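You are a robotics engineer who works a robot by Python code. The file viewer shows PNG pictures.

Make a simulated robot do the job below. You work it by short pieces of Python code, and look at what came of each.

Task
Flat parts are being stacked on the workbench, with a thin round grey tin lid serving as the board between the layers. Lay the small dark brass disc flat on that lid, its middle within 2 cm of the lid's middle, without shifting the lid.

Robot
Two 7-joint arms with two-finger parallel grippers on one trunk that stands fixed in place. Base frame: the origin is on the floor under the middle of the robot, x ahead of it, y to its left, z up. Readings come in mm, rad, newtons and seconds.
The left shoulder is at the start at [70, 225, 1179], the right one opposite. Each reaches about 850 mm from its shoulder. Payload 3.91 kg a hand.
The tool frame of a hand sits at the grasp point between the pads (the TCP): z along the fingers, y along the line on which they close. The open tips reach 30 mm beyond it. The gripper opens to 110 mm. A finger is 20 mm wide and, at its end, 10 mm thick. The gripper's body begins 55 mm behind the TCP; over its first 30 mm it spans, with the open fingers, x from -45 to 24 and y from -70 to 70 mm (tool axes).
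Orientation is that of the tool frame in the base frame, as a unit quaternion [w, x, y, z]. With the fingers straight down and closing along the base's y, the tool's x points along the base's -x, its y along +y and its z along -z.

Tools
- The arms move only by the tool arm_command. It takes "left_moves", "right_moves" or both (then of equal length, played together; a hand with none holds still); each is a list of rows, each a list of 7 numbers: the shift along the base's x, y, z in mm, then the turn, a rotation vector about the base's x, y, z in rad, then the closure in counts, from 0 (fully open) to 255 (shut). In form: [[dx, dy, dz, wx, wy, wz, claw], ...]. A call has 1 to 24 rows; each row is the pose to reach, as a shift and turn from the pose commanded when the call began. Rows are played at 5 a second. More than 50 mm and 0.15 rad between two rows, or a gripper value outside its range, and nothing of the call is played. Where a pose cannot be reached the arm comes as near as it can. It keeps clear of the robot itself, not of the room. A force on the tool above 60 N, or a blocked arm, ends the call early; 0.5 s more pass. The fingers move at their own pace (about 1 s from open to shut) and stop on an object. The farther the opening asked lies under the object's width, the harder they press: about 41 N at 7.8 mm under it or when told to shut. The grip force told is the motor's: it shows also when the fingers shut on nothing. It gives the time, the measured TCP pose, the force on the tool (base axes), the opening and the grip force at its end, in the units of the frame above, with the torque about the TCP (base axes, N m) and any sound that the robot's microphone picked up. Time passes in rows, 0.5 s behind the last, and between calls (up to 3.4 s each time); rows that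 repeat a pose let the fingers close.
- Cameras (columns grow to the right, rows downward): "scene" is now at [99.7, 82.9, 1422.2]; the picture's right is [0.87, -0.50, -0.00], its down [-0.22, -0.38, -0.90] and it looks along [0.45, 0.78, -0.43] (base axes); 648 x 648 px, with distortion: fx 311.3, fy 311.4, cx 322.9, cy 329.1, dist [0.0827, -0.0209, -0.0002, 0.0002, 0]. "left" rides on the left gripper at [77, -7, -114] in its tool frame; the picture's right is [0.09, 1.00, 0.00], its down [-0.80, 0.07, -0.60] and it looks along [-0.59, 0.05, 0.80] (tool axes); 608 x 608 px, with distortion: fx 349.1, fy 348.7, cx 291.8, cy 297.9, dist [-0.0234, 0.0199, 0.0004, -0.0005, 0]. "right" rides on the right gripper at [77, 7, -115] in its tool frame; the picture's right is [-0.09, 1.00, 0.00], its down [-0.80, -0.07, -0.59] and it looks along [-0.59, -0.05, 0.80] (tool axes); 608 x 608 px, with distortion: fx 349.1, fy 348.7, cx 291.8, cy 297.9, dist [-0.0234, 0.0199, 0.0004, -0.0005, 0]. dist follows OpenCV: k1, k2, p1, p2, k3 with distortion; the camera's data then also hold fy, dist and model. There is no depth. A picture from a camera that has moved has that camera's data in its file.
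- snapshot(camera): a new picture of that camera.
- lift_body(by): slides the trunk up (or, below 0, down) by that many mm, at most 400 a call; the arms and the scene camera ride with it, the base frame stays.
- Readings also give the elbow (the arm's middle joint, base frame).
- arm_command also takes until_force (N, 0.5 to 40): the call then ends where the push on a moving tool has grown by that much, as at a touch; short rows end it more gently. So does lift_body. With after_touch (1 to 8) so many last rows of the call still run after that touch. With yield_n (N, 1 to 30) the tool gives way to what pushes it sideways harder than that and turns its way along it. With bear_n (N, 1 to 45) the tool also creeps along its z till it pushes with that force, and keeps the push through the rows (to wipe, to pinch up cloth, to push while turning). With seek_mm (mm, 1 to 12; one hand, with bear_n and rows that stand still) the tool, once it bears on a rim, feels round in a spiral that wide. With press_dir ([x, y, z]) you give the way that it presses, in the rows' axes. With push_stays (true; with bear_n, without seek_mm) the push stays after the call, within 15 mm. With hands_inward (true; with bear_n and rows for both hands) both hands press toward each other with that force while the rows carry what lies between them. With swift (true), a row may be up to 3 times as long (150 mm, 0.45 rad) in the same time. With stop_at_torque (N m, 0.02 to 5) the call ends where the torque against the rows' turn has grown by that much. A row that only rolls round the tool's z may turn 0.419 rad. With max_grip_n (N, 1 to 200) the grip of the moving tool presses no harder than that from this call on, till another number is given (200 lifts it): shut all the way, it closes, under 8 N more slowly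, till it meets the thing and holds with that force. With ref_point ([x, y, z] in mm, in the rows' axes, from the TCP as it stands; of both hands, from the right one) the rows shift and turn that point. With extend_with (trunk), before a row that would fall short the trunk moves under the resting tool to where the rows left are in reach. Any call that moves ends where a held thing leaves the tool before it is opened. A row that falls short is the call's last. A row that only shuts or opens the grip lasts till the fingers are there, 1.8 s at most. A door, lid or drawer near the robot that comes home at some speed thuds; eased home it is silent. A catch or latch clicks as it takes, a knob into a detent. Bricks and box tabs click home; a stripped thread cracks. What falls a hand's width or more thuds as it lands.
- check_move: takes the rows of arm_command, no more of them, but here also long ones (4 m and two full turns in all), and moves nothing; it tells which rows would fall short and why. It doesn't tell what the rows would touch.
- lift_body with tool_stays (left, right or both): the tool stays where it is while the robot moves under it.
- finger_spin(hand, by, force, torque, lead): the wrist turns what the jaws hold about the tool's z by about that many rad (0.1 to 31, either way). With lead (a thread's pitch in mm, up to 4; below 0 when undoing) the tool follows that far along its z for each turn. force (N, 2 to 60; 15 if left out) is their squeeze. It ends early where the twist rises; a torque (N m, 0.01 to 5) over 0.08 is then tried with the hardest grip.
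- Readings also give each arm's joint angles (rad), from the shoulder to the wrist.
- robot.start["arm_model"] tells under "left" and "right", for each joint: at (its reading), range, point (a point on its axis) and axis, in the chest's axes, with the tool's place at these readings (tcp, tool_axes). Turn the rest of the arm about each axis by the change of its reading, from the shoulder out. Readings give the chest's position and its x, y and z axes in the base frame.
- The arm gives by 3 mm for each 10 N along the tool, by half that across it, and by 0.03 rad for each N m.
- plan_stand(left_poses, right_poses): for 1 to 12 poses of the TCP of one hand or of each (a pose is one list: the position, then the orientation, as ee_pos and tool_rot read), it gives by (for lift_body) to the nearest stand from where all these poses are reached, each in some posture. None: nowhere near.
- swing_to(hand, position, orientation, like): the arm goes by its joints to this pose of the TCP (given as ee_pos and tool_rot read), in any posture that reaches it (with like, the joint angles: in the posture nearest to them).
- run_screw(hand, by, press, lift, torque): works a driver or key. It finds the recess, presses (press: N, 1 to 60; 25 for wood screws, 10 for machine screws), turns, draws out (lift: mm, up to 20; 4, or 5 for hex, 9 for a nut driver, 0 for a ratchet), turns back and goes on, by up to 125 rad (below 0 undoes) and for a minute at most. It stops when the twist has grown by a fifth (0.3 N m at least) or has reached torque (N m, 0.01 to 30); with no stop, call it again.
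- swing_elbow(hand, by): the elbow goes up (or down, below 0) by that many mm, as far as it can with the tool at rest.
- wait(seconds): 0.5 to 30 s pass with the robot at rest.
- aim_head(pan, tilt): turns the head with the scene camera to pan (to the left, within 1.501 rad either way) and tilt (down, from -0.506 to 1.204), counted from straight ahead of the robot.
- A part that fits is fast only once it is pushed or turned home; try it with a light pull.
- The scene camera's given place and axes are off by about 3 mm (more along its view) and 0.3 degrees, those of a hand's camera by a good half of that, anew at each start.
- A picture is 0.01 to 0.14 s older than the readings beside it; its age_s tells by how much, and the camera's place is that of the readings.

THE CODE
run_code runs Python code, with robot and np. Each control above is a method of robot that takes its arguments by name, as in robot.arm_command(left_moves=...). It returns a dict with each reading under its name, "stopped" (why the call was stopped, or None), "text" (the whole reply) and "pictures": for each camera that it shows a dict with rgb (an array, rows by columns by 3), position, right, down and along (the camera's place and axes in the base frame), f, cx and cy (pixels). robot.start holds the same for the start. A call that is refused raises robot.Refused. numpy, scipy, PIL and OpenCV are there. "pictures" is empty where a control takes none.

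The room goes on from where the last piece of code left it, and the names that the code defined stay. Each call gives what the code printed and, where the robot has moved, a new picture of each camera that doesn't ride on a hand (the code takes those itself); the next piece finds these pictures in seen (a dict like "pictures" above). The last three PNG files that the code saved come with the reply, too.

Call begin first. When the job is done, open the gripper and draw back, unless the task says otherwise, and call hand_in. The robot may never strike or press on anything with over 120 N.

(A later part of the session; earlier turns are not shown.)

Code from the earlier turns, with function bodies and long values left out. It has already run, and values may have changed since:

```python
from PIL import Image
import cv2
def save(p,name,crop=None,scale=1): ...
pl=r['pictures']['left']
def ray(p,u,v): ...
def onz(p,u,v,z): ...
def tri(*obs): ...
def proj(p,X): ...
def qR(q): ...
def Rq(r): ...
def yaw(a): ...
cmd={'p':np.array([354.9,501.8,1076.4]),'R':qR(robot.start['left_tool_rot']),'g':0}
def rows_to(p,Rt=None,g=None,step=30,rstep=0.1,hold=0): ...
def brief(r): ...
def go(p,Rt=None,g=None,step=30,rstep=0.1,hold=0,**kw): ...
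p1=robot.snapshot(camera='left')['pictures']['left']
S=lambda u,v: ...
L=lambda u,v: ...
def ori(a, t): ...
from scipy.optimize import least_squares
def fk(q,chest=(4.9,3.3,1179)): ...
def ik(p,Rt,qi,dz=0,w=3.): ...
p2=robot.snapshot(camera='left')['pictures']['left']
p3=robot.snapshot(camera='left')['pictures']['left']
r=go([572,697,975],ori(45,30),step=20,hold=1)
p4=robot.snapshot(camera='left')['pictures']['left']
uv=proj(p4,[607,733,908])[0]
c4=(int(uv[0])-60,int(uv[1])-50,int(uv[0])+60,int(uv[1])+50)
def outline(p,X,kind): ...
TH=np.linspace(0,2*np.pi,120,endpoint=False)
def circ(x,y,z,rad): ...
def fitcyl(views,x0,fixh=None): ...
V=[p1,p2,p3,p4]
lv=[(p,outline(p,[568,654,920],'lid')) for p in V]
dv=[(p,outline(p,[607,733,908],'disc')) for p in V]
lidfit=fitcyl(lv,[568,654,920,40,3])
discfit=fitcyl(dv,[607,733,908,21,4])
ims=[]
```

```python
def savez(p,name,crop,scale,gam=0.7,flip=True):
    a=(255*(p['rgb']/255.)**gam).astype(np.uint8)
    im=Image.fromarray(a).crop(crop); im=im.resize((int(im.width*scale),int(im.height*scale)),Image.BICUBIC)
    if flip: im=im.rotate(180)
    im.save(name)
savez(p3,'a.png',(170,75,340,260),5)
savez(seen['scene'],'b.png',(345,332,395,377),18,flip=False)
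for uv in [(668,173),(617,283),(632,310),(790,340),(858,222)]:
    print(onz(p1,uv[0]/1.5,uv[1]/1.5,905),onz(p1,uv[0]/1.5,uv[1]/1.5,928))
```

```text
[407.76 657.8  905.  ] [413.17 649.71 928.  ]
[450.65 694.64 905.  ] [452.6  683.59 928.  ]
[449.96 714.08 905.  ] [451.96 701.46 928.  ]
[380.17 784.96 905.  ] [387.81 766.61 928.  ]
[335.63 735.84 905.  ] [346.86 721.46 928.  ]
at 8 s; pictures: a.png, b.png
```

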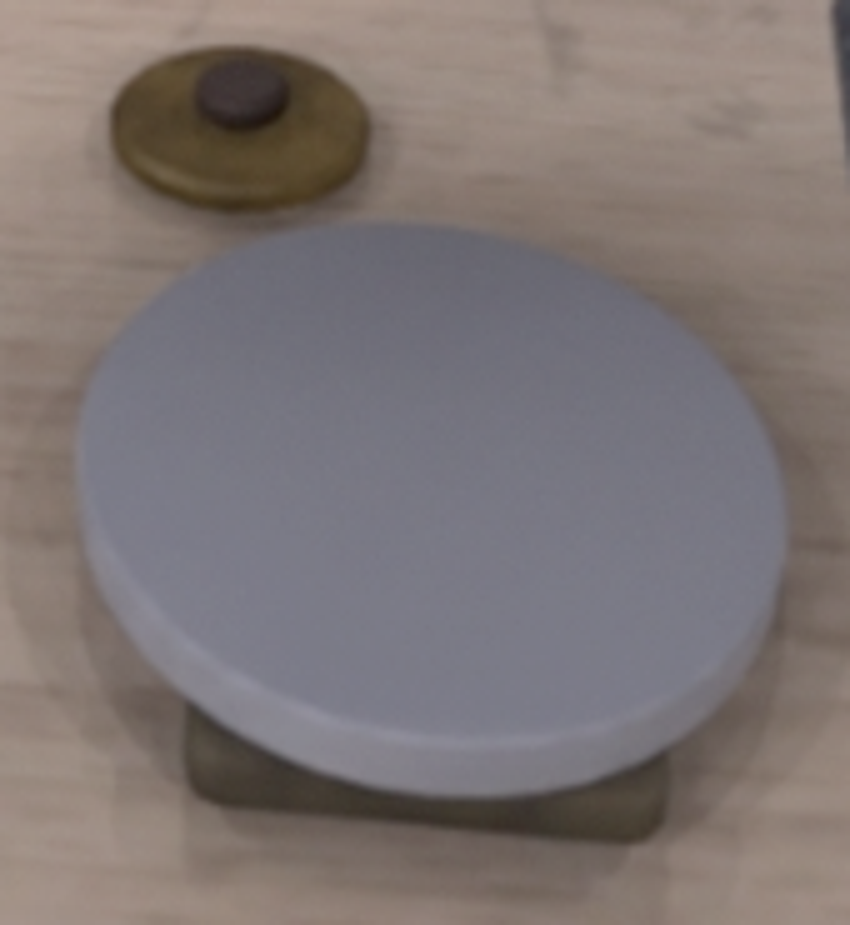

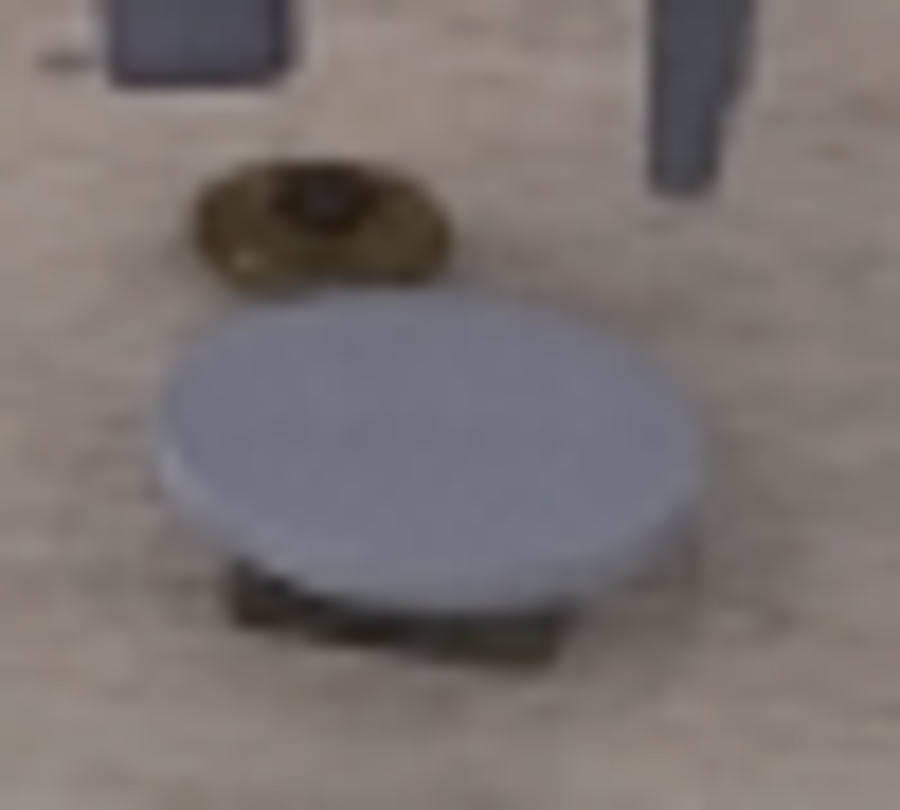

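```python
r=go([515,580,985],ori(48,42),step=25)
r=go([515,580,962],ori(48,45),step=12,hold=1)
p5=robot.snapshot(camera='left')['pictures']['left']; save(p5,'l5.png',scale=1.5)
uv=proj(p5,[580,668,912])[0]; print(uv,p5['position'],r['left_joint angles'],r['left_elbow'])
c5=(int(uv[0])-100,int(uv[1])-60,int(uv[0])+100,int(uv[1])+60); print(c5)
savez(p5,'l5z.png',c5,5)
```

```text
stopped None pos [513.3, 580.5, 985.4] rot [0.327, -0.378, 0.854, 0.146] F [0.4, 0.1, 0.6] T [0.01, -0.02, 0.0] w 109.9 gf 0.0
stopped None pos [513.6, 579.4, 962.4] rot [0.349, -0.377, 0.844, 0.154] F [-0.3, 1.7, -0.8] T [0.05, 0.01, 0.0] w 109.9 gf 0.1
[300.77 246.6 ] [428.4 473.2 988.8] [-0.195, 1.981, 0.047, 1.772, -0.998, -0.358, 2.709] [116.9, 501.0, 1225.2]
(200, 186, 400, 306)
at 12 s; pictures: scene, l5.png, l5z.png
```

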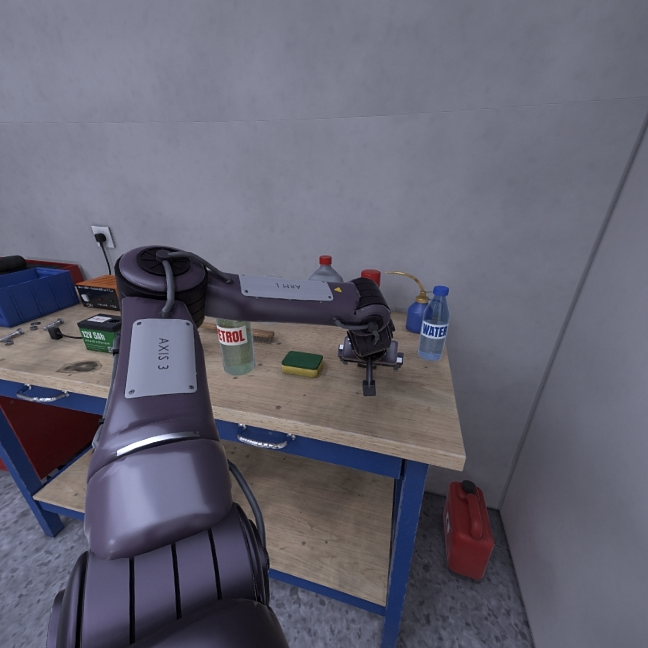

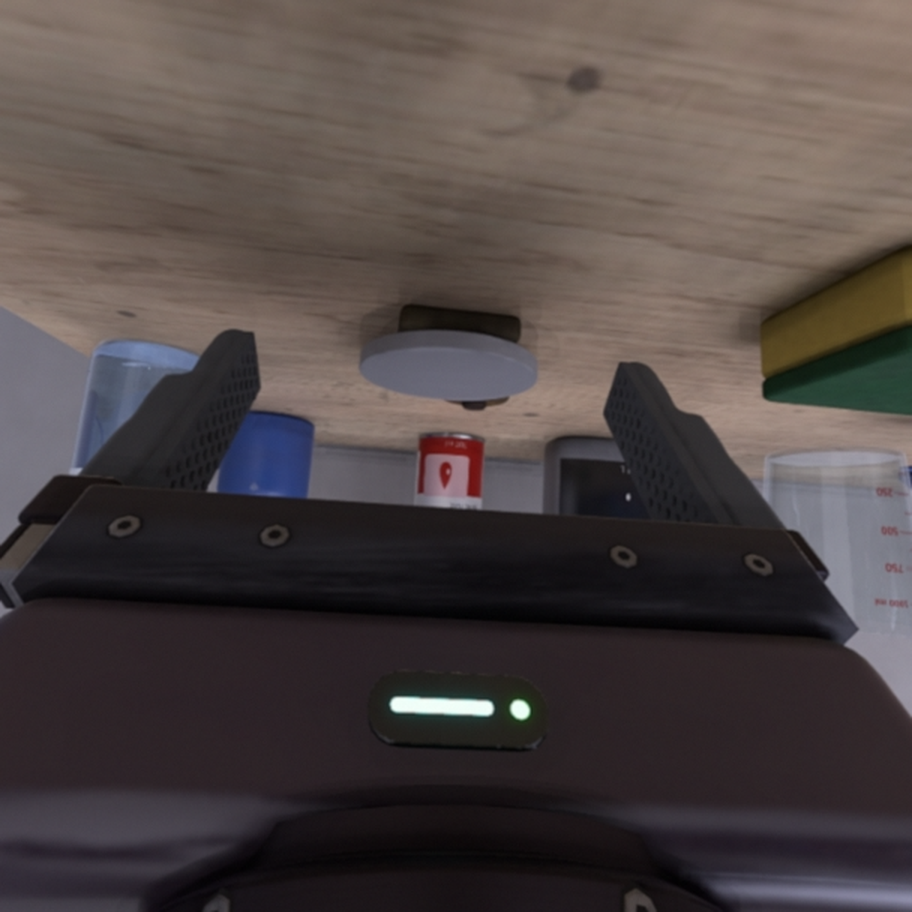

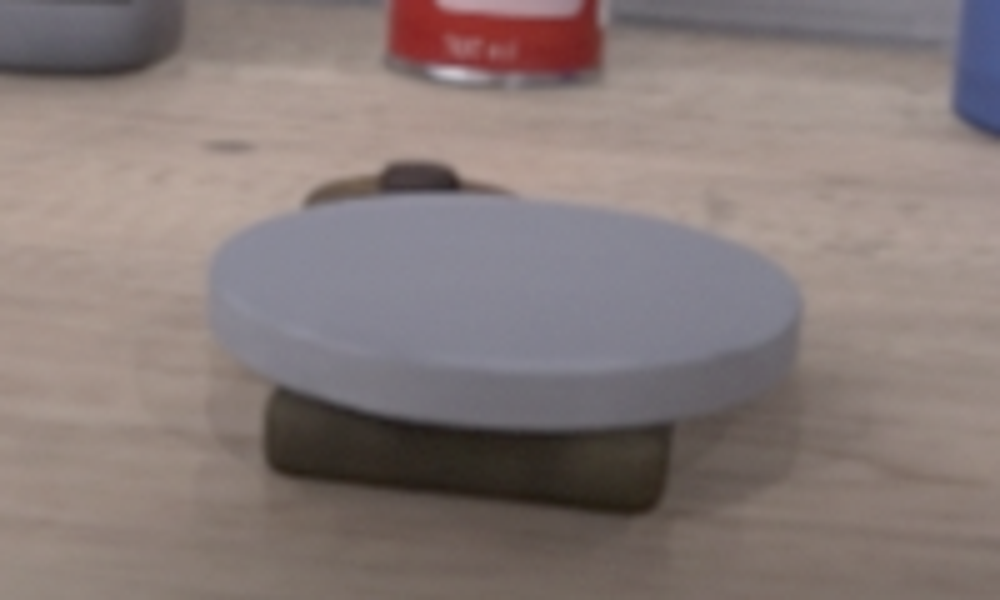

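```python
def outline2(p,X,thr=42):
    im=cv2.resize(p['rgb'],None,fx=4,fy=4,interpolation=cv2.INTER_CUBIC).astype(float)
    im=cv2.GaussianBlur(im,(0,0),2.5)
    m=((im[...,2]<thr)).astype(np.uint8)
    m=cv2.morphologyEx(m,cv2.MORPH_OPEN,np.ones((7,7),np.uint8))
    n,lab=cv2.connectedComponents(m)
    u,v=(proj(p,X)[0]+.5)*4
    mm=(lab==lab[int(v),int(u)]).astype(np.uint8)
    c=max(cv2.findContours(mm,cv2.RETR_EXTERNAL,cv2.CHAIN_APPROX_NONE)[0],key=len)[:,0]
    return (c+.5)/4-.5
dv=[(p,outline2(p,[600,724,906])) for p in V]
print(fitcyl(dv,[607,733,908,21,4]))
Z5=lambda u,v:(p5,200+(1000-u)/5-.5,186+(600-v)/5-.5)
print('knob',tri((p1,200+497/6-.5,170+856/6-.5),(p4,231+453/8-.5,169+505/8-.5),Z5(419,170)))
print('block',onz(*Z5(272,472),901),onz(*Z5(660,514),901))
print('knot',tri((pl,505/1.5,422/1.5),(p1,457/1.5,48/1.5),(p5,584/1.5,79/1.5)))
print(fitcyl(lv+[(p5,outline(p5,[572,658,918],'lid'))],[568,654,920,40,6]))
r=go([530,600,990],ori(45,38),step=20)
r=go([590,715,968],ori(45,30),g=150,step=25,hold=2)
p6=robot.snapshot(camera='left')['pictures']['left']; save(p6,'l6.png',scale=1.5)
print(r['left_joint angles'])
savez(p6,'l6z.png',(210,140,380,310),5)
```

```text
(array([611.78, 735.37, 906.98,  21.02,   3.48]), np.float64(1.027088494297393))
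knob (array([612.01, 735.14, 913.01]), [0.7, 0.7, 0.6])
block [533.16 649.89 901.  ] [567.25 616.36 901.  ]
knot (array([465.55, 557.74, 899.9 ]), [0.4, 0.3, 0.3])
(array([573.08, 658.  , 919.72,  40.44,   7.32]), np.float64(1.316114131869627))
stopped None pos [528.0, 599.5, 990.8] rot [0.301, -0.361, 0.873, 0.126] F [0.3, 0.2, 0.0] T [0.0, 0.0, 0.0] w 109.9 gf 0.0
stopped None pos [588.9, 713.4, 969.7] rot [0.239, -0.37, 0.892, 0.1] F [-0.6, -1.0, 0.3] T [0.01, -0.02, 0.0] w 45.3 gf 0.1
[-0.969, 2.297, 0.288, 0.702, -0.808, 0.52, 2.409]
at 16 s; pictures: scene, l6.png, l6z.png
```

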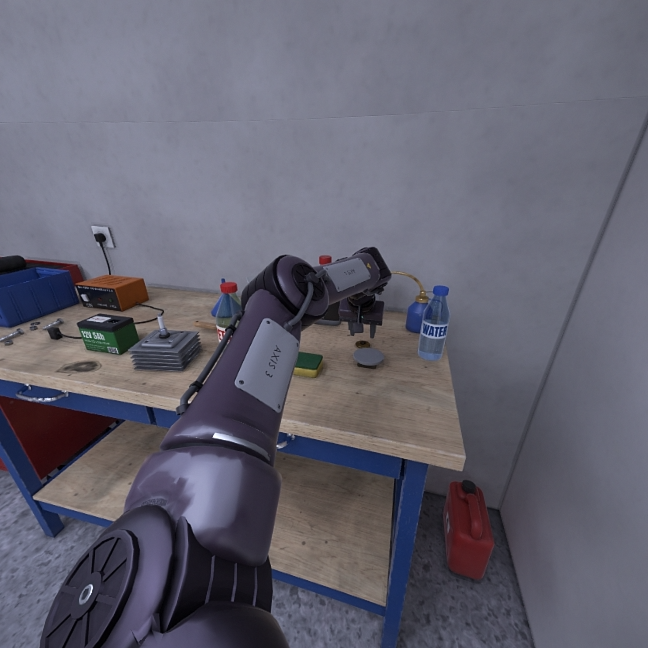

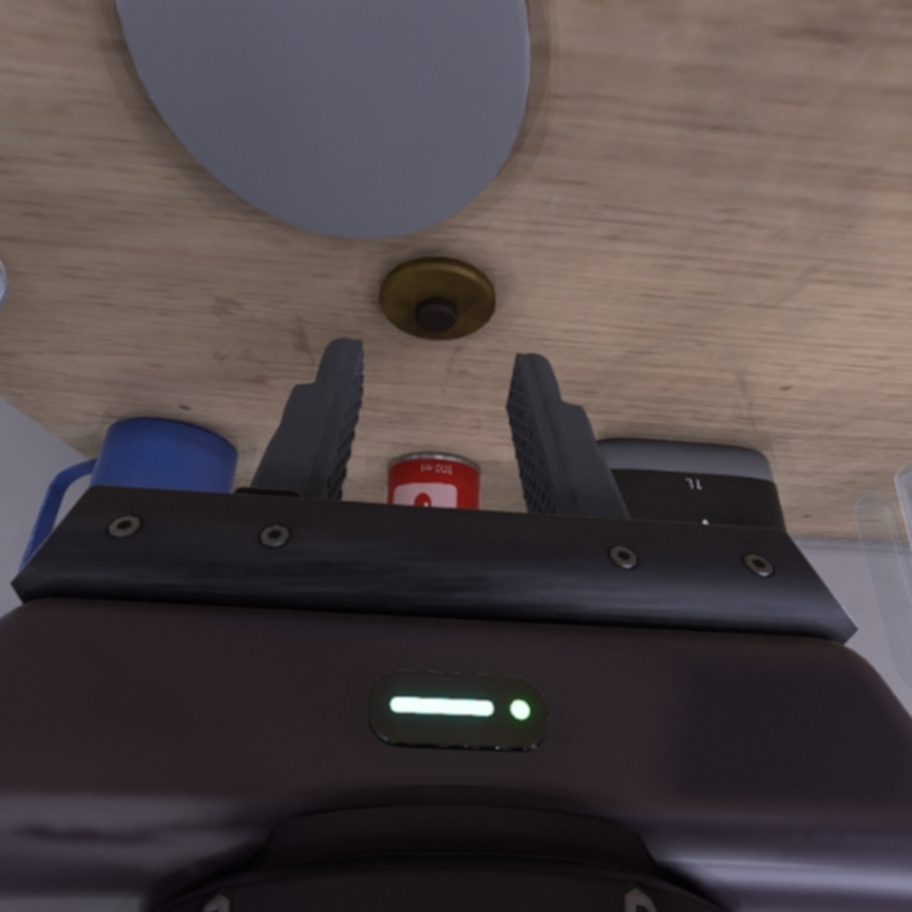

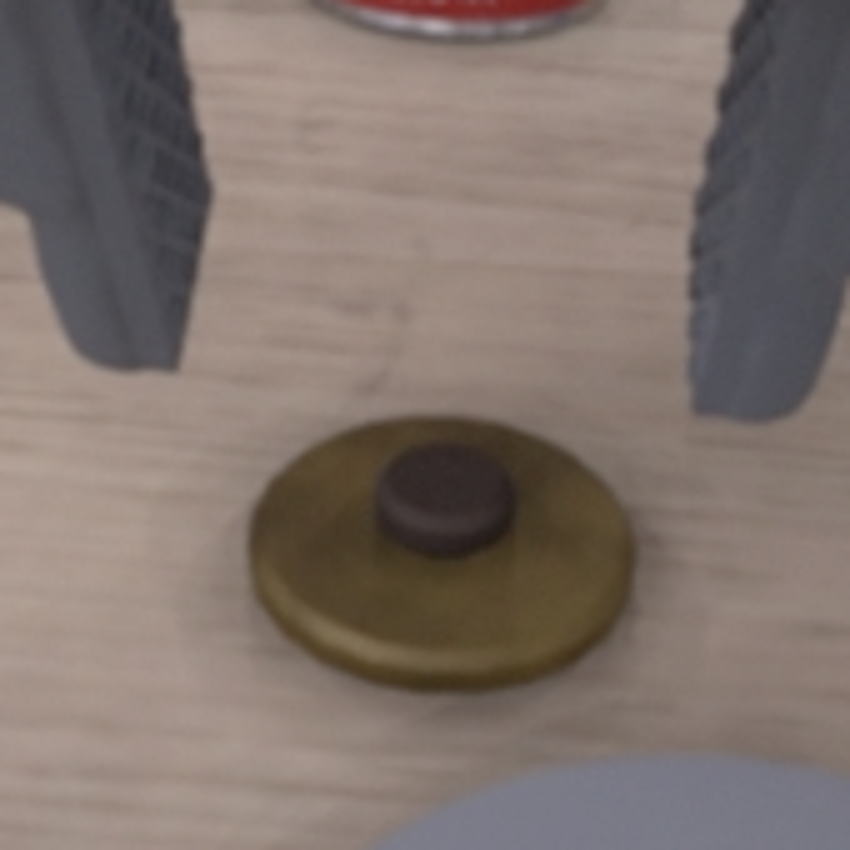

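```python
r6=r
def toolcam(p,r):
    Rm=qR(r['left_tool_rot']).as_matrix(); t=np.array(r['left_ee_pos'])
    q=dict(p); q['position']=Rm.T@(p['position']-t)
    for k in ('right','down','along'): q[k]=Rm.T@p[k]
    return q
tc=toolcam(p6,r6); print(tc['position'],tc['along'])
Z6=lambda u,v:(210+(850-u)/5-.5,140+(850-v)/5-.5)
for nm,uv,sg in (('near+',Z6(178,370),1),('far+',Z6(213,192),1),('near-',Z6(695,414),-1),('far-',Z6(692,240),-1)):
    o,d=ray(tc,*uv); print(nm,'at z=30',o+d*(30-o[2])/d[2],'at y',o+d*(sg*22.65-o[1])/d[1])
for nm,uv,sg in (('near+',(620,363),1),('far+',(603,413),1),('near-',(253,333),-1),('far-',(260,388),-1)):
    o,d=ray(tc,uv[0]/1.5-.17,uv[1]/1.5-.17); print(nm,'at z=30',o+d*(30-o[2])/d[2],'at y',o+d*(sg*54.95-o[1])/d[1])
print('knob',tri((p1,200+497/6-.5,170+856/6-.5),(p4,231+453/8-.5,169+505/8-.5),Z5(419,170),(p6,*Z6(446,485))))
dv6=dv+[(p6,outline2(p6,[600,724,906]))]
print(fitcyl(dv6,[607,733,908,21,4]))
for z in (901,903,905,907): 
    print(z,fitcyl(dv6[-1:],[607,733,z,21,4],fixh=4))
# overlay
im=cv2.resize((255*(p6['rgb']/255.)**.7).astype(np.uint8),None,fx=8,fy=8,interpolation=cv2.INTER_CUBIC)
for z,rad,col in ((901.5,21,(255,0,0)),(906.5,20.5,(0,255,0)),(907,7,(0,255,255)),(912.5,7,(255,255,0))):
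    for u,v in proj(p6,circ(612,735.3,z,rad))[::2]: cv2.circle(im,(int(u*8+3.5),int(v*8+3.5)),2,col,-1)
Image.fromarray(im[150*8:250*8,235*8:345*8][::-1,::-1]).save('o.png')
```

```text
[  76.07   -5.81 -115.38] [-0.59  0.05  0.8 ]
near+ at z=30 [ 6.62 24.25 30.  ] at y [10.32 22.65 22.25]
far+ at z=30 [-12.68  24.21  30.  ] at y [-8.06 22.65 22.44]
near- at z=30 [  6.79 -22.91  30.  ] at y [  7.86 -22.65  27.77]
far- at z=30 [-11.38 -22.58  30.  ] at y [-11.73 -22.65  30.57]
near+ at z=30 [ 6.35 56.89 30.  ] at y [ 8.5  54.95 25.51]
far+ at z=30 [-12.13  56.66  30.  ] at y [-9.71 54.95 26.01]
near- at z=30 [  6.37 -55.03  30.  ] at y [  6.48 -54.95  29.77]
far- at z=30 [-12.56 -55.04  30.  ] at y [-12.4  -54.95  29.74]
knob (array([611.92, 735.45, 912.9 ]), [0.6, 0.7, 0.8, 0.8])
(array([611.87, 735.85, 906.46,  21.13,   3.59]), np.float64(0.9484333487595908))
901 (array([634.51, 760.76, 879.13,  25.93,   4.  ]), np.float64(0.20228970334702062))
903 (array([634.51, 760.77, 879.13,  25.93,   4.  ]), np.float64(0.2022897473300785))
905 (array([634.51, 760.77, 879.13,  25.93,   4.  ]), np.float64(0.20228974470760394))
907 (array([634.51, 760.77, 879.12,  25.93,   4.  ]), np.float64(0.20228976136900084))
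at 16 s; pictures: o.png
```

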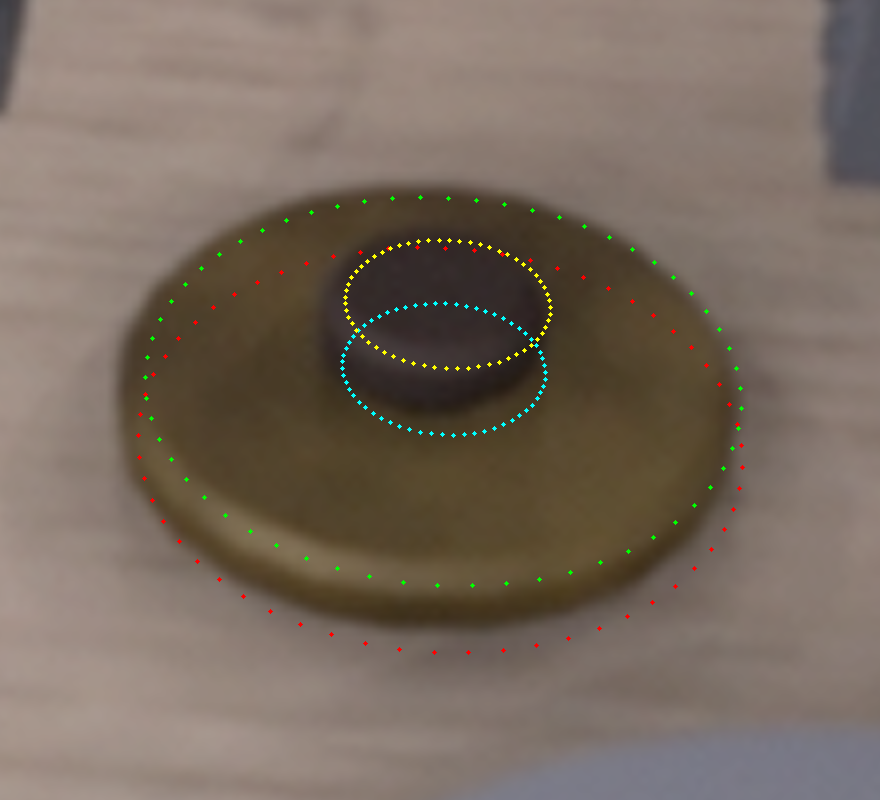

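```python
G=np.array([604.4,728.0,930.7])
rows,_,_=rows_to(G+[1,1.5,-5],ori(45,30),g=118,step=10)
print(robot.check_move(left_moves=rows)['text'])
r=go(G+[1,1.5,25],ori(45,30),g=118,step=10,hold=1)
r=go(G+[1,1.5,13],ori(45,30),g=118,step=6,hold=2)
r7=r;p7=robot.snapshot(camera='left')['pictures']['left']
print(r['left_joint angles'],r['chest position'])
savez(p7,'l7z.png',(190,140,390,310),5)
def ov(p,name,circs,crop,sc=6):
    im=cv2.resize((255*(p['rgb']/255.)**.7).astype(np.uint8),None,fx=sc,fy=sc,interpolation=cv2.INTER_CUBIC)
    cols=[(255,0,0),(0,255,0),(0,255,255),(255,255,0),(255,0,255)]
    for c,col in zip(circs,cols*3):
        for u,v in proj(p,circ(*c))[::2]: cv2.circle(im,(int((u+.5)*sc),int((v+.5)*sc)),1+sc//6,col,-1)
    Image.fromarray(im[crop[1]*sc:crop[3]*sc,crop[0]*sc:crop[2]*sc][::-1,::-1]).save(name)
d7=(p7,outline2(p7,[600,724,906]))
print(fitcyl(dv6+[d7],[607,733,908,21,4]))
print(fitcyl(dv6[-2:]+[d7],[607,733,908,21,4],fixh=4))
```

```text
every row is in reach
stopped None pos [605.0, 729.9, 956.4] rot [0.237, -0.37, 0.893, 0.099] F [0.0, 0.7, -0.1] T [-0.02, 0.01, 0.02] w 59.4 gf 0.0
stopped None pos [605.4, 729.7, 945.2] rot [0.238, -0.37, 0.893, 0.1] F [0.3, -0.1, -0.4] T [-0.01, 0.02, -0.02] w 59.4 gf 0.1
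[-1.148, 2.356, 0.208, 0.534, -0.628, 0.67, 2.552] [4.5, 2.2, 1107.7]
(array([610.99, 735.04, 907.57,  21.15,   3.44]), np.float64(0.9914361386482498))
(array([603.72, 727.25, 916.24,  19.47,   4.  ]), np.float64(0.6665391481906321))
at 18 s; pictures: scene, l7z.png
```

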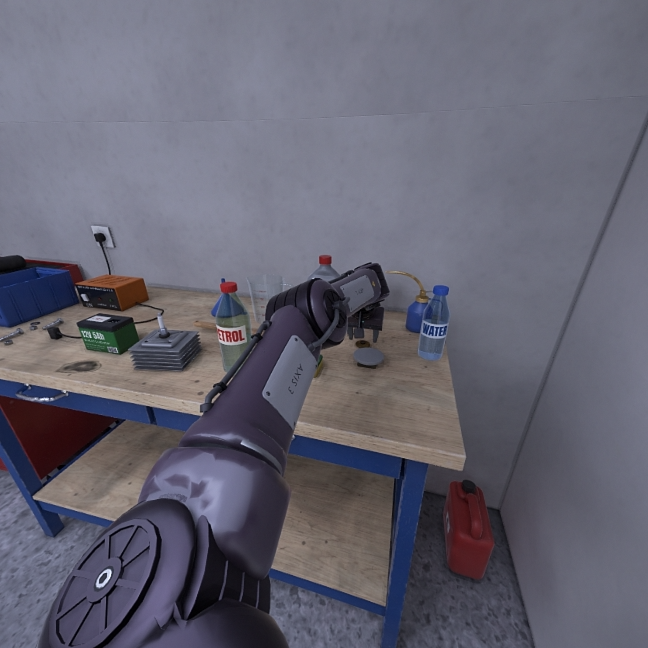

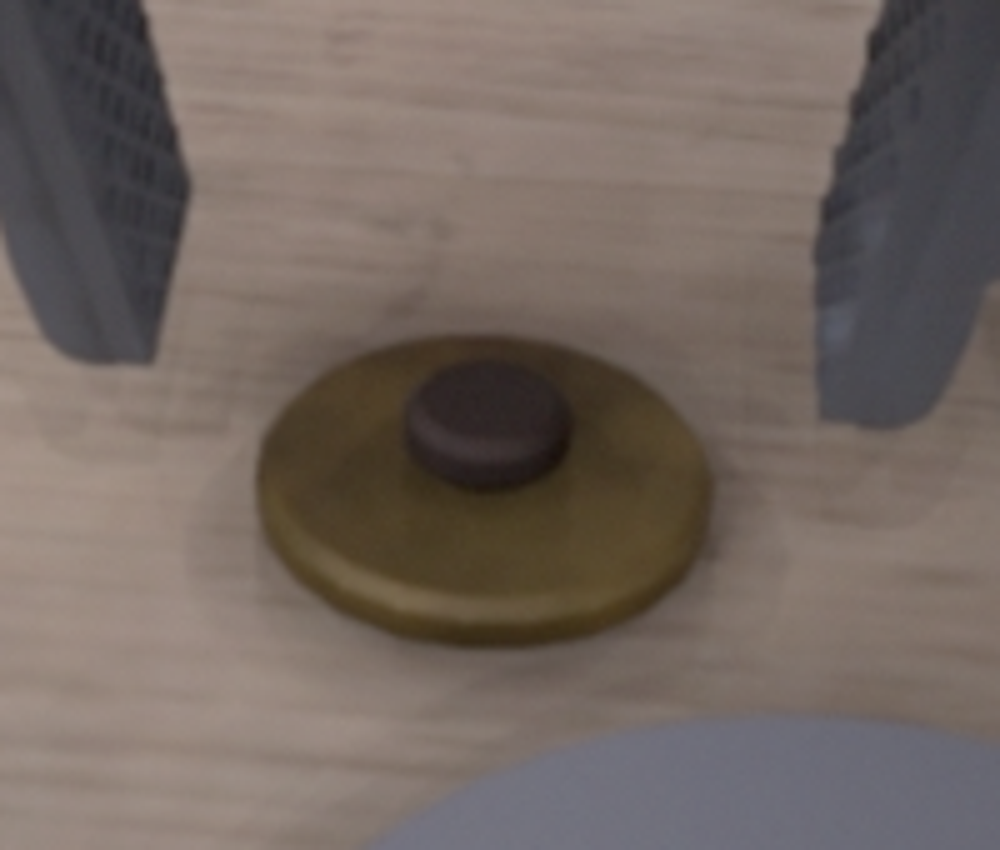

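```python
r=robot.lift_body(by=-30,tool_stays='left'); brief(r); print(r['left_joint angles'],r['chest position'])
cmd['p']=np.array(r['left_ee_pos']); cmd['R']=qR(r['left_tool_rot'])
p8=robot.snapshot(camera='left')['pictures']['left']
ov(p8,'o.png',[(611.5,735.8,902.5,21),(611.5,735.8,906.5,21),(611.5,735.8,912.5,7)],(200,150,380,300))
```

```text
stopped None pos [604.2, 729.2, 946.0] rot [0.238, -0.37, 0.893, 0.1] F [-0.4, 0.1, 0.2] T [0.03, 0.02, 0.0] w 59.4 gf 0.1
[-1.108, 2.381, 0.152, 0.51, -0.637, 0.731, 2.553] [4.6, 1.4, 1080.0]
at 19 s; pictures: scene, o.png
```

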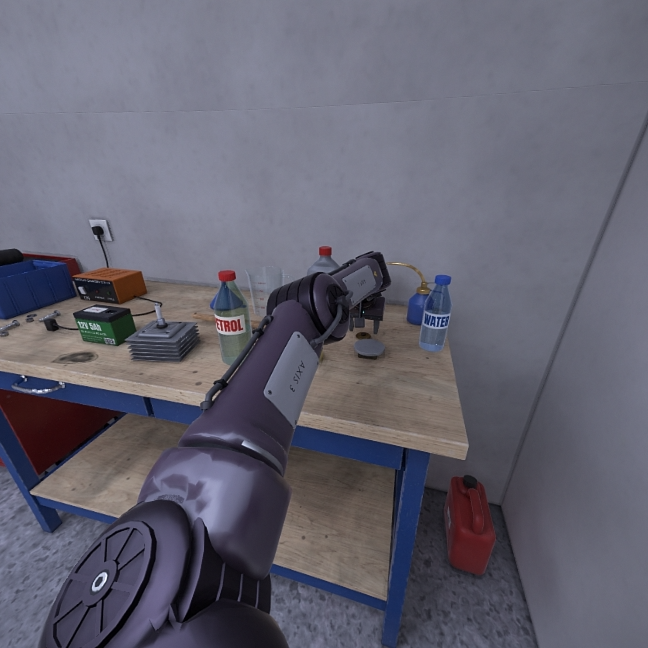

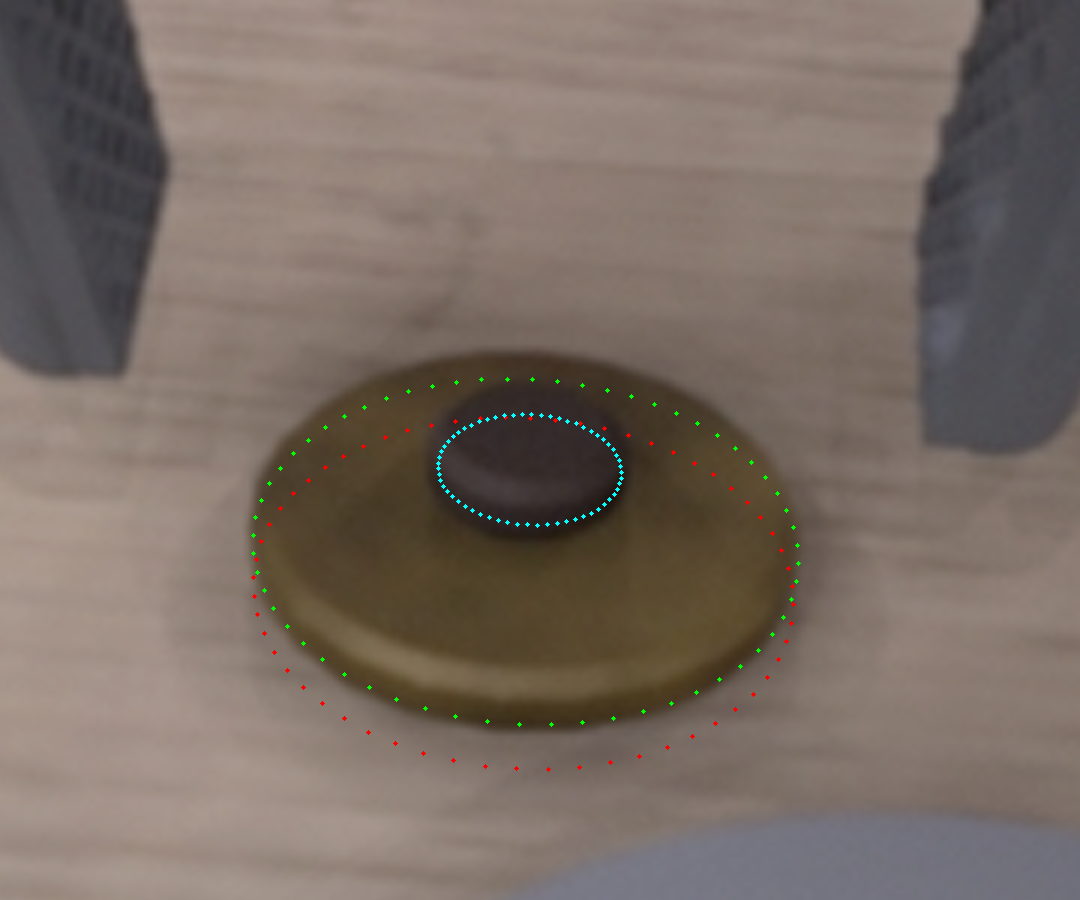

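```python
r=go(cmd['p']+[0,0,-20],step=1.0,until_force=2.5)
print(r['text'])
r9=r;p9=robot.snapshot(camera='left')['pictures']['left']
savez(p9,'l9z.png',(190,150,390,320),5)
```

```text
stopped stopped in row 17 (left hand): the force on the tool changed by as much as was asked; the commanded pose now lies on the row's line, as far along as the tool got pos [604.0, 729.3, 931.5] rot [0.238, -0.37, 0.892, 0.099] F [-1.1, 0.1, 1.3] T [-0.05, 0.01, 0.0] w 59.4 gf 0.1
clock: 22.5
left_ee_pos: [604.0, 729.3, 931.5]
left_tool_rot: [0.238, -0.37, 0.892, 0.099]
left_contact_force: [-1.1, 0.1, 1.3]
left_torque: [-0.05, 0.01, 0.0]
left_width: 59.4
left_grip_force: 0.1
left_joint angles: [-1.127, 2.367, 0.175, 0.527, -0.623, 0.702, 2.562]
left_elbow: [275.1, 430.0, 1155.7]
right_ee_pos: [374.1, 22.2, 1092.7]
right_tool_rot: [-0.001, -0.001, 1.0, -0.001]
right_contact_force: [0.2, -0.5, 0.2]
right_torque: [0.01, -0.03, -0.02]
right_width: 110.0
right_grip_force: 0.1
right_joint angles: [2.559, 0.148, -1.78, 1.653, -1.461, 0.965, 3.021]
right_elbow: [239.5, -253.3, 1330.1]
left joints allow a turn about the tool's z of: [6.283, -0.524]
trunk travel left (down, up): [-576.0, 364.0]
chest position: [4.2, 1.2, 1080.1]
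chest axes: [[1.0, 0.0, -0.0037], [0.0, 1.0, -0.0022], [0.0037, 0.0022, 1.0]]
head pan, tilt: [1.052, 0.445]
stopped in row 17 (left hand): the force on the tool changed by as much as was asked; the commanded pose now lies on the row's line, as far along as the tool got
at 22 s; pictures: scene, l9z.png
```

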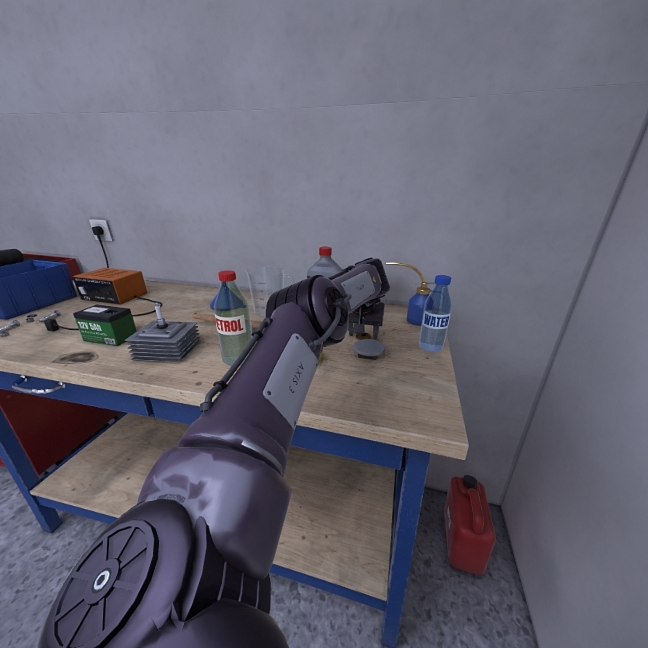

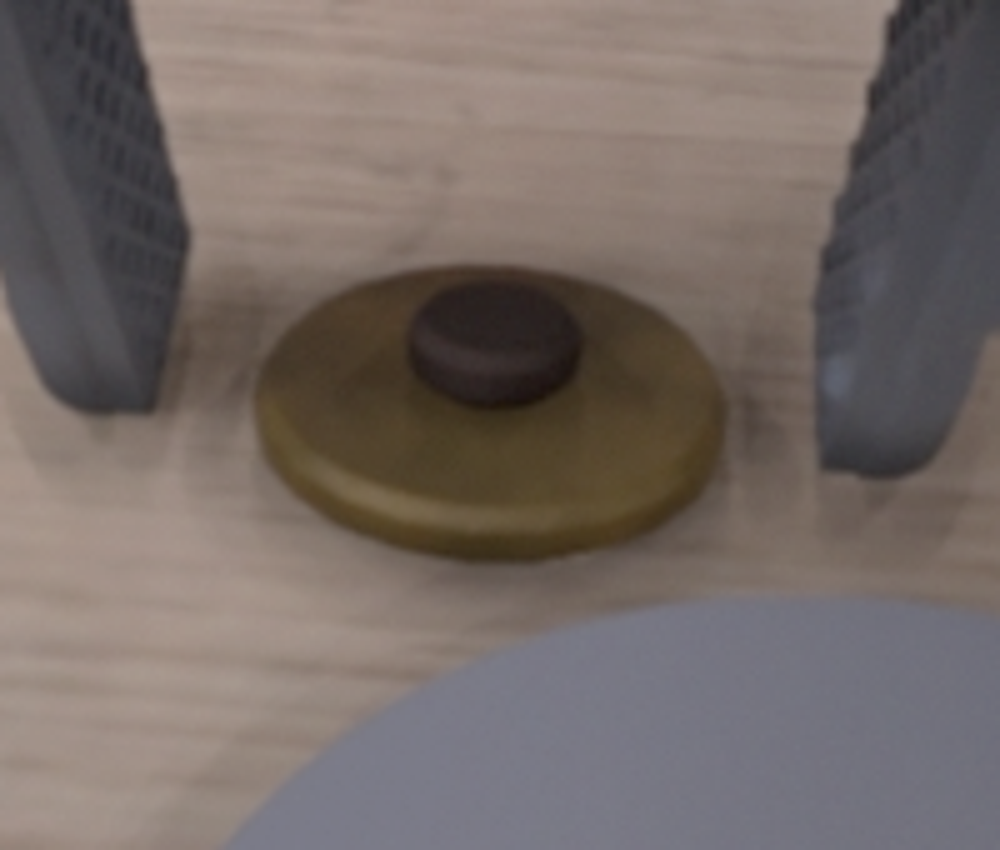

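```python
def fit1(p,c,x0,zb=None,rad=None,h=None):
    A=np.linspace(0,2*np.pi,36,endpoint=False);D=np.c_[np.cos(A),np.sin(A)]
    def un(x): return x[0],x[1],(x[2] if zb is None else zb),(x[3] if rad is None else rad),(x[4] if h is None else h)
    def f(x):
        X,Y,Zb,Ra,H=un(x)
        uv=proj(p,np.r_[circ(X,Y,Zb,Ra),circ(X,Y,Zb+H,Ra)])
        k=c[(c@D.T).argmax(0),1]>4
        return ((uv@D.T).max(0)-(c@D.T).max(0))[k]
    s=least_squares(f,x0,loss='soft_l1',diff_step=1e-5)
    return np.array(un(s.x)),np.sqrt(np.mean(s.fun**2))
c9=outline2(p9,[603,727,906])
fw=np.array([.7071,.7071,0]);lf=np.array([-.7071,.7071,0])
corner=np.array(r9['left_ee_pos'])+qR(r9['left_tool_rot']).apply([6.6,0.7,30]);print(corner)
for zb in (901.3,902.3,903.3):
    x,e=fit1(p9,c9,[611,735,902,21,4],zb=zb); print(x,e,'fwd',(x[:3]-corner)@fw,'left',(x[:3]-corner)@lf)
x,e=fit1(p9,c9,[611,735,902,21,4],zb=902.3)
ov(p9,'o.png',[(x[0],x[1],x[2],x[3]),(x[0],x[1],x[2]+x[4],x[3])],(200,170,380,320))
```

```text
[610.01 736.34 902.2 ]
[618.06 740.18 901.3   24.83  -0.  ] 1.1158891981781203 fwd 8.402806125372914 left -2.9755870735044323
[617.03 739.06 902.3   24.57  -0.  ] 1.116426633641274 fwd 6.88524096541211 left -3.0355154920315277
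[615.99 737.93 903.3   24.3    0.  ] 1.1164041660304656 fwd 5.351590673819263 left -3.096134273674025
at 22 s; pictures: o.png
```

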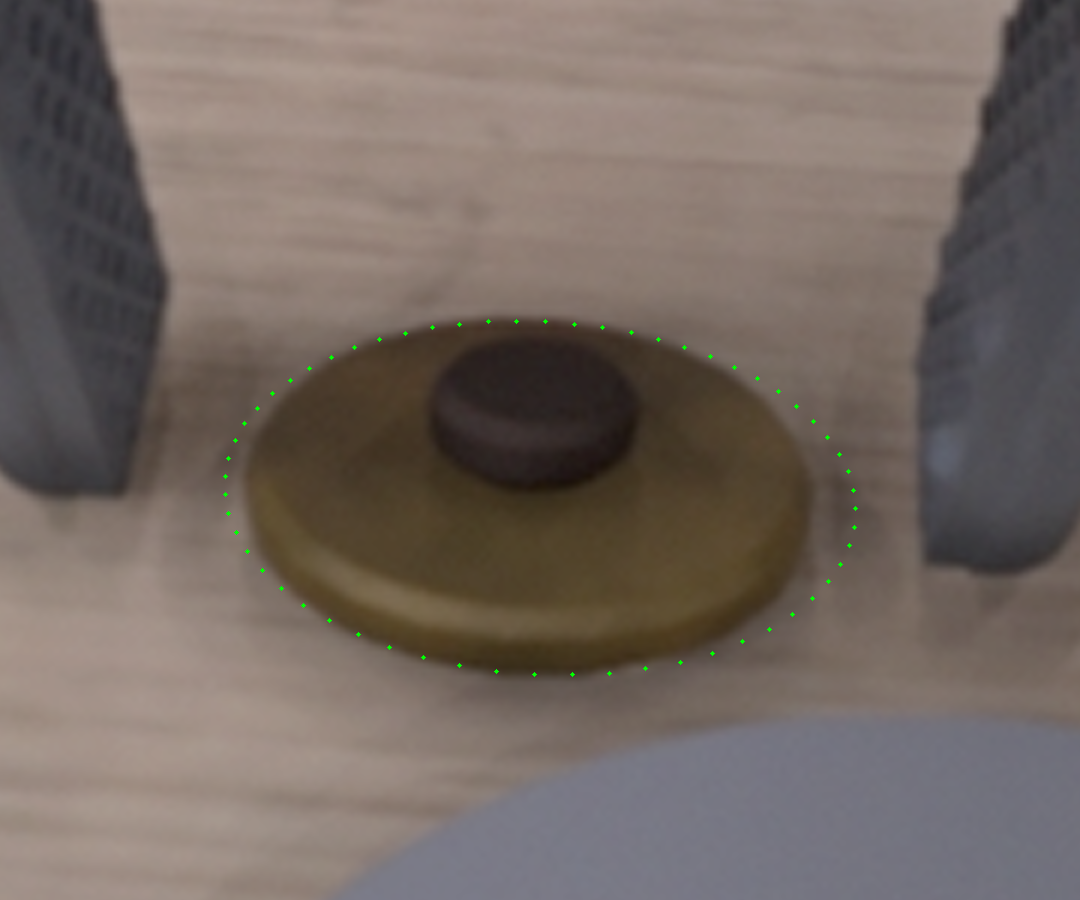

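```python
pts=np.array([(246,480),(811,505),(520,321),(548,672),(330,370),(730,383),(310,593),(750,607),(262,540),(800,555),(420,652),(660,655),(275,412),(785,432)],float)
uvp=np.c_[200+(1080-pts[:,0])/6-.5,170+(900-pts[:,1])/6-.5]
def fitpts(p,uvp,x0,zb):
    def f(x):
        uv=proj(p,np.r_[circ(x[0],x[1],zb,x[2]),circ(x[0],x[1],zb+x[3],x[2])]).astype(np.float32)
        hull=cv2.convexHull(uv*10)
        return [cv2.pointPolygonTest(hull,(float(a*10),float(b*10)),True)/10 for a,b in uvp]
    s=least_squares(f,x0,diff_step=[1e-4,1e-4,3e-3,2e-2]); return s.x,np.sqrt(np.mean(s.fun**2))
for zb in (901.3,902.3,903.3):
    x,e=fitpts(p9,uvp,[612,737,21,4],zb); d=np.r_[x[:2],zb]-corner; print(zb,x,e,'fwd',d@fw,'left',d@lf)
```

```text
901.3 [615.76 738.92  21.62   2.52] 0.5568332100855481 fwd 5.895726530055602 left -2.2398701121401072
902.3 [614.75 737.81  21.39   2.49] 0.5568340675179733 fwd 4.392946460410036 left -2.3079303381282195
903.3 [613.74 736.7   21.15   2.46] 0.5568363441364712 fwd 2.889691432663306 left -2.3760192399084614
at 22 s; pictures: none, as the robot has not moved
```

```python
print(toolcam(p9,r9)['position'],toolcam(p7,r7)['position'],toolcam(p9,r9)['along'],tc['along'])
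def relcam(Rt=ori(45,30),t=np.array([604,729.3,931.5])):
    q=dict(tc);Rm=Rt.as_matrix()
    q['position']=Rm@tc['position']+t
    for k in ('right','down','along'): q[k]=Rm@tc[k]
    return q
pc=relcam(); cn=np.array([604,729.3,931.5])+ori(45,30).apply([6.6,.7,30]); print(cn)
for uv in ((125,495),(925,560)):
    X=onz(pc,200+(1080-uv[0])/6-.5,170+(900-uv[1])/6-.5,cn[2]); print((X-cn)@fw,(X-cn)@lf)
for dz in (-1,0,1):
    x,e=fitpts(pc,uvp,[612,737,21,4],cn[2]+dz); d=np.r_[x[:2],0]-cn; print(dz,x,e,'fwd',d@fw,'left',d@lf)
```

```text
[  76.     -7.61 -114.97] [  77.89   -5.47 -116.34] [-0.59  0.05  0.81] [-0.59  0.05  0.8 ]
[610.07 736.36 902.22]
0.18933400894122268 30.471745602797046
0.22877452848882895 -30.437618019294412
-1 [614.87 740.92  21.75   2.65] 0.5734685019884189 fwd 6.618805092306663 left -0.16778837731103213
0 [613.85 739.8   21.52   2.62] 0.5734707480123205 fwd 5.107529539465553 left -0.23644155685873264
1 [612.83 738.68  21.28   2.6 ] 0.5734716414508345 fwd 3.592320071948548 left -0.30541711141579214
at 22 s; pictures: none, as the robot has not moved
```

```python
def rel(rows,**kw):
    rr=[list(map(float,list(x[:3])+[0,0,0,x[3]])) for x in rows]
    r=robot.arm_command(left_moves=rr,**kw); brief(r); cmd['g']=rows[-1][3]
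    if r['stopped']: cmd['p']=np.array(r['left_ee_pos'])
    else: cmd['p']=cmd['p']+np.array(rows[-1][:3],float)
    return r
r=rel([(0,0,3,118),(2.1,2.1,3,118),(2.1,2.1,3,118)])
r=rel([(0,0,-.5*i,118) for i in range(1,13)],until_force=2.5)
r=robot.wait(seconds=1); brief(r)
p10=robot.snapshot(camera='left')['pictures']['left']
savez(p10,'l10z.png',(190,150,390,320),5)
```

```text
stopped None pos [606.3, 732.7, 934.5] rot [0.239, -0.37, 0.892, 0.099] F [0.1, 0.1, 0.2] T [0.04, -0.01, -0.03] w 59.4 gf 0.0
stopped stopped in row 8 (left hand): the force on the tool changed by as much as was asked; the commanded pose now lies on the row's line, as far along as the tool got pos [606.3, 731.3, 931.2] rot [0.239, -0.371, 0.892, 0.099] F [1.0, 0.4, 1.3] T [-0.01, -0.07, 0.04] w 59.4 gf 0.2
stopped None pos [605.9, 731.9, 931.3] rot [0.239, -0.371, 0.892, 0.099] F [1.4, 0.0, 1.2] T [-0.02, -0.1, 0.02] w 59.4 gf 0.8
at 26 s; pictures: scene, l10z.png
```

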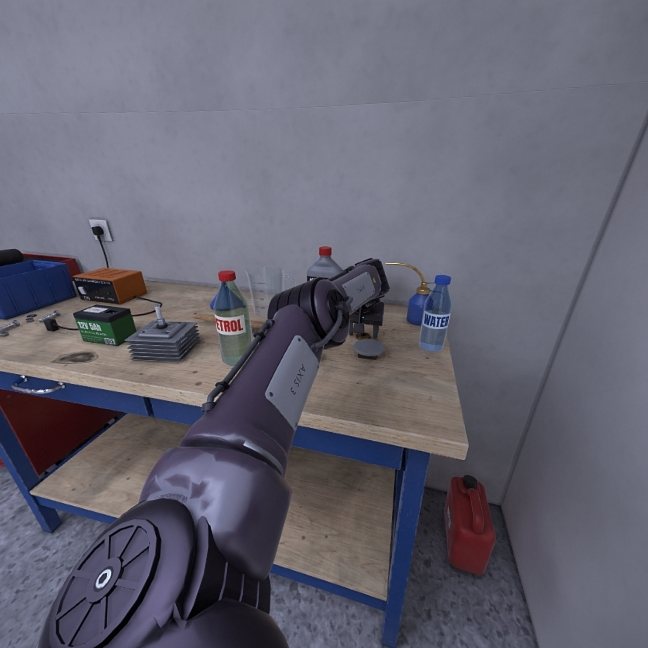

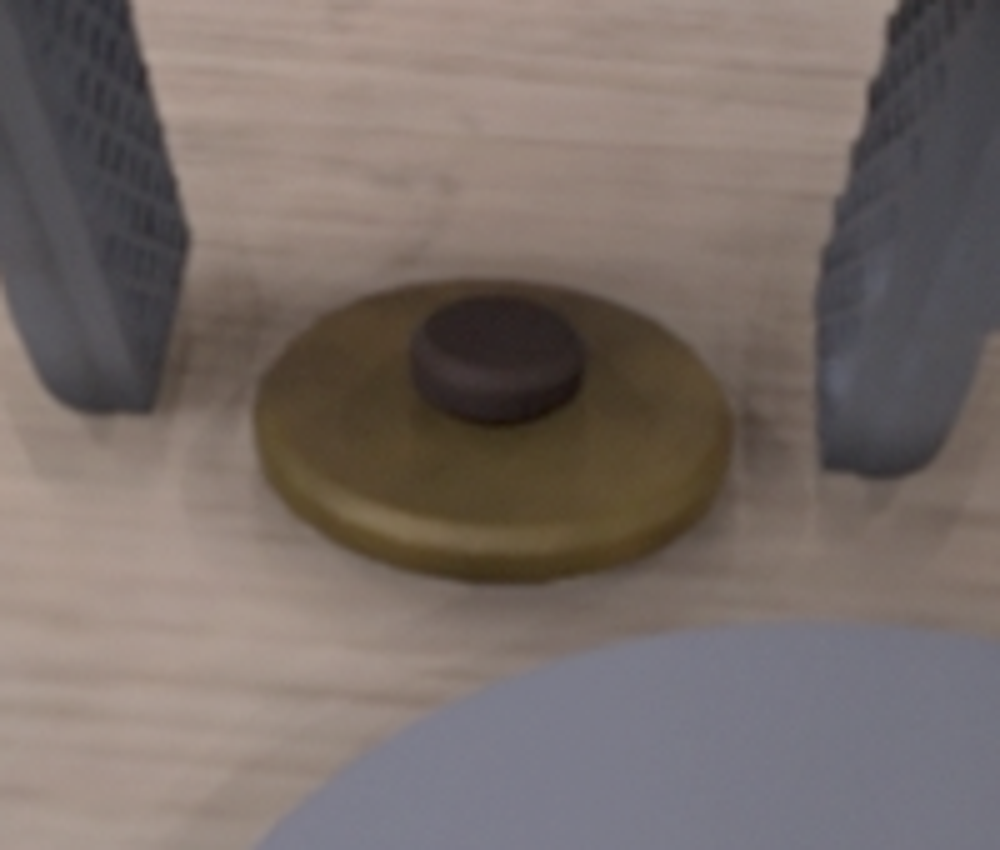

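```python
r=rel([(0,0,.4,118),(0,0,.4,135),(0,0,.4,145),(0,0,.4,145),(0,0,.4,255),(0,0,.4,255),(0,0,.4,255)],max_grip_n=15)
r=robot.wait(seconds=1); brief(r); rg=r
p11=robot.snapshot(camera='left')['pictures']['left']
savez(p11,'l11z.png',(190,150,390,320),5)
```

```text
stopped None pos [606.5, 731.8, 933.5] rot [0.24, -0.37, 0.892, 0.099] F [0.0, 1.2, 0.6] T [0.07, -0.01, -0.02] w 42.6 gf 12.2
stopped None pos [606.4, 731.7, 933.5] rot [0.239, -0.37, 0.892, 0.1] F [0.6, 1.1, 1.3] T [0.07, 0.0, -0.06] w 42.6 gf 11.7
at 30 s; pictures: scene, l11z.png
```

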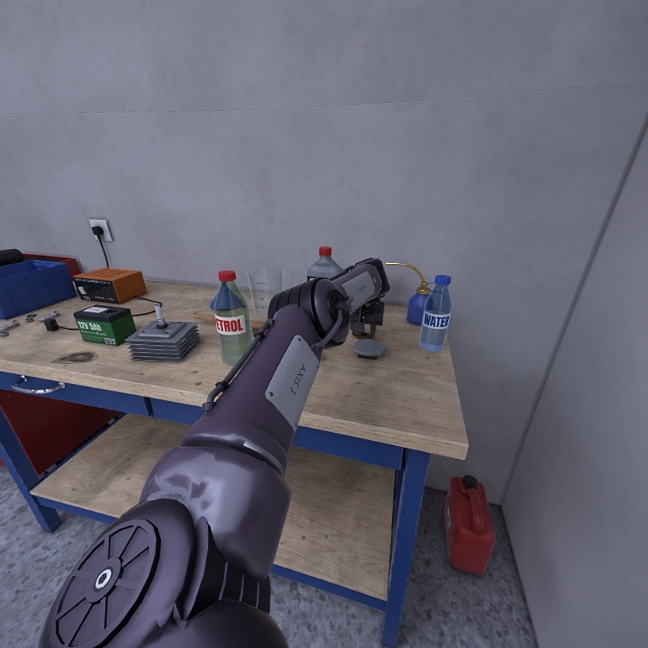

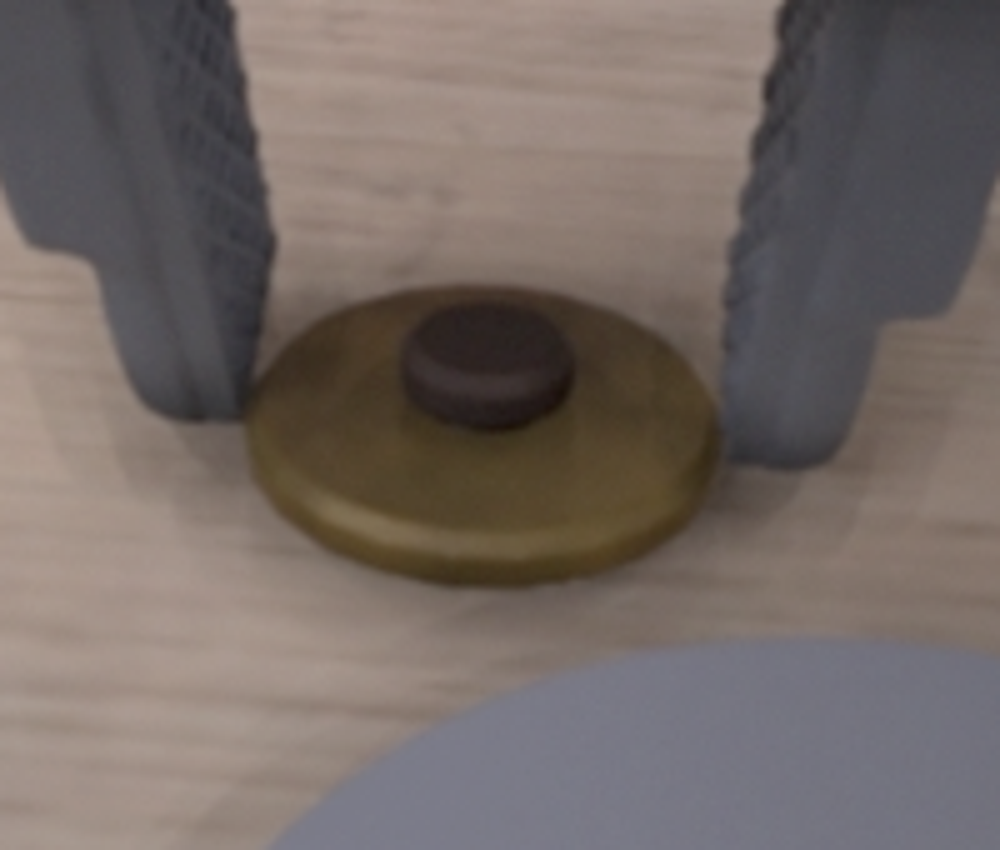

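```python
r=rel([(0,0,i,255) for i in range(1,9)]+[(0,0,8,255)]*3)
p12=robot.snapshot(camera='left')['pictures']['left']
savez(p12,'l12z.png',(190,150,390,320),5)
```

```text
stopped None pos [607.1, 730.7, 940.2] rot [0.24, -0.37, 0.892, 0.099] F [0.1, 0.6, -0.8] T [-0.02, 0.01, 0.04] w 42.6 gf 12.3
at 32 s; pictures: scene, l12z.png
```

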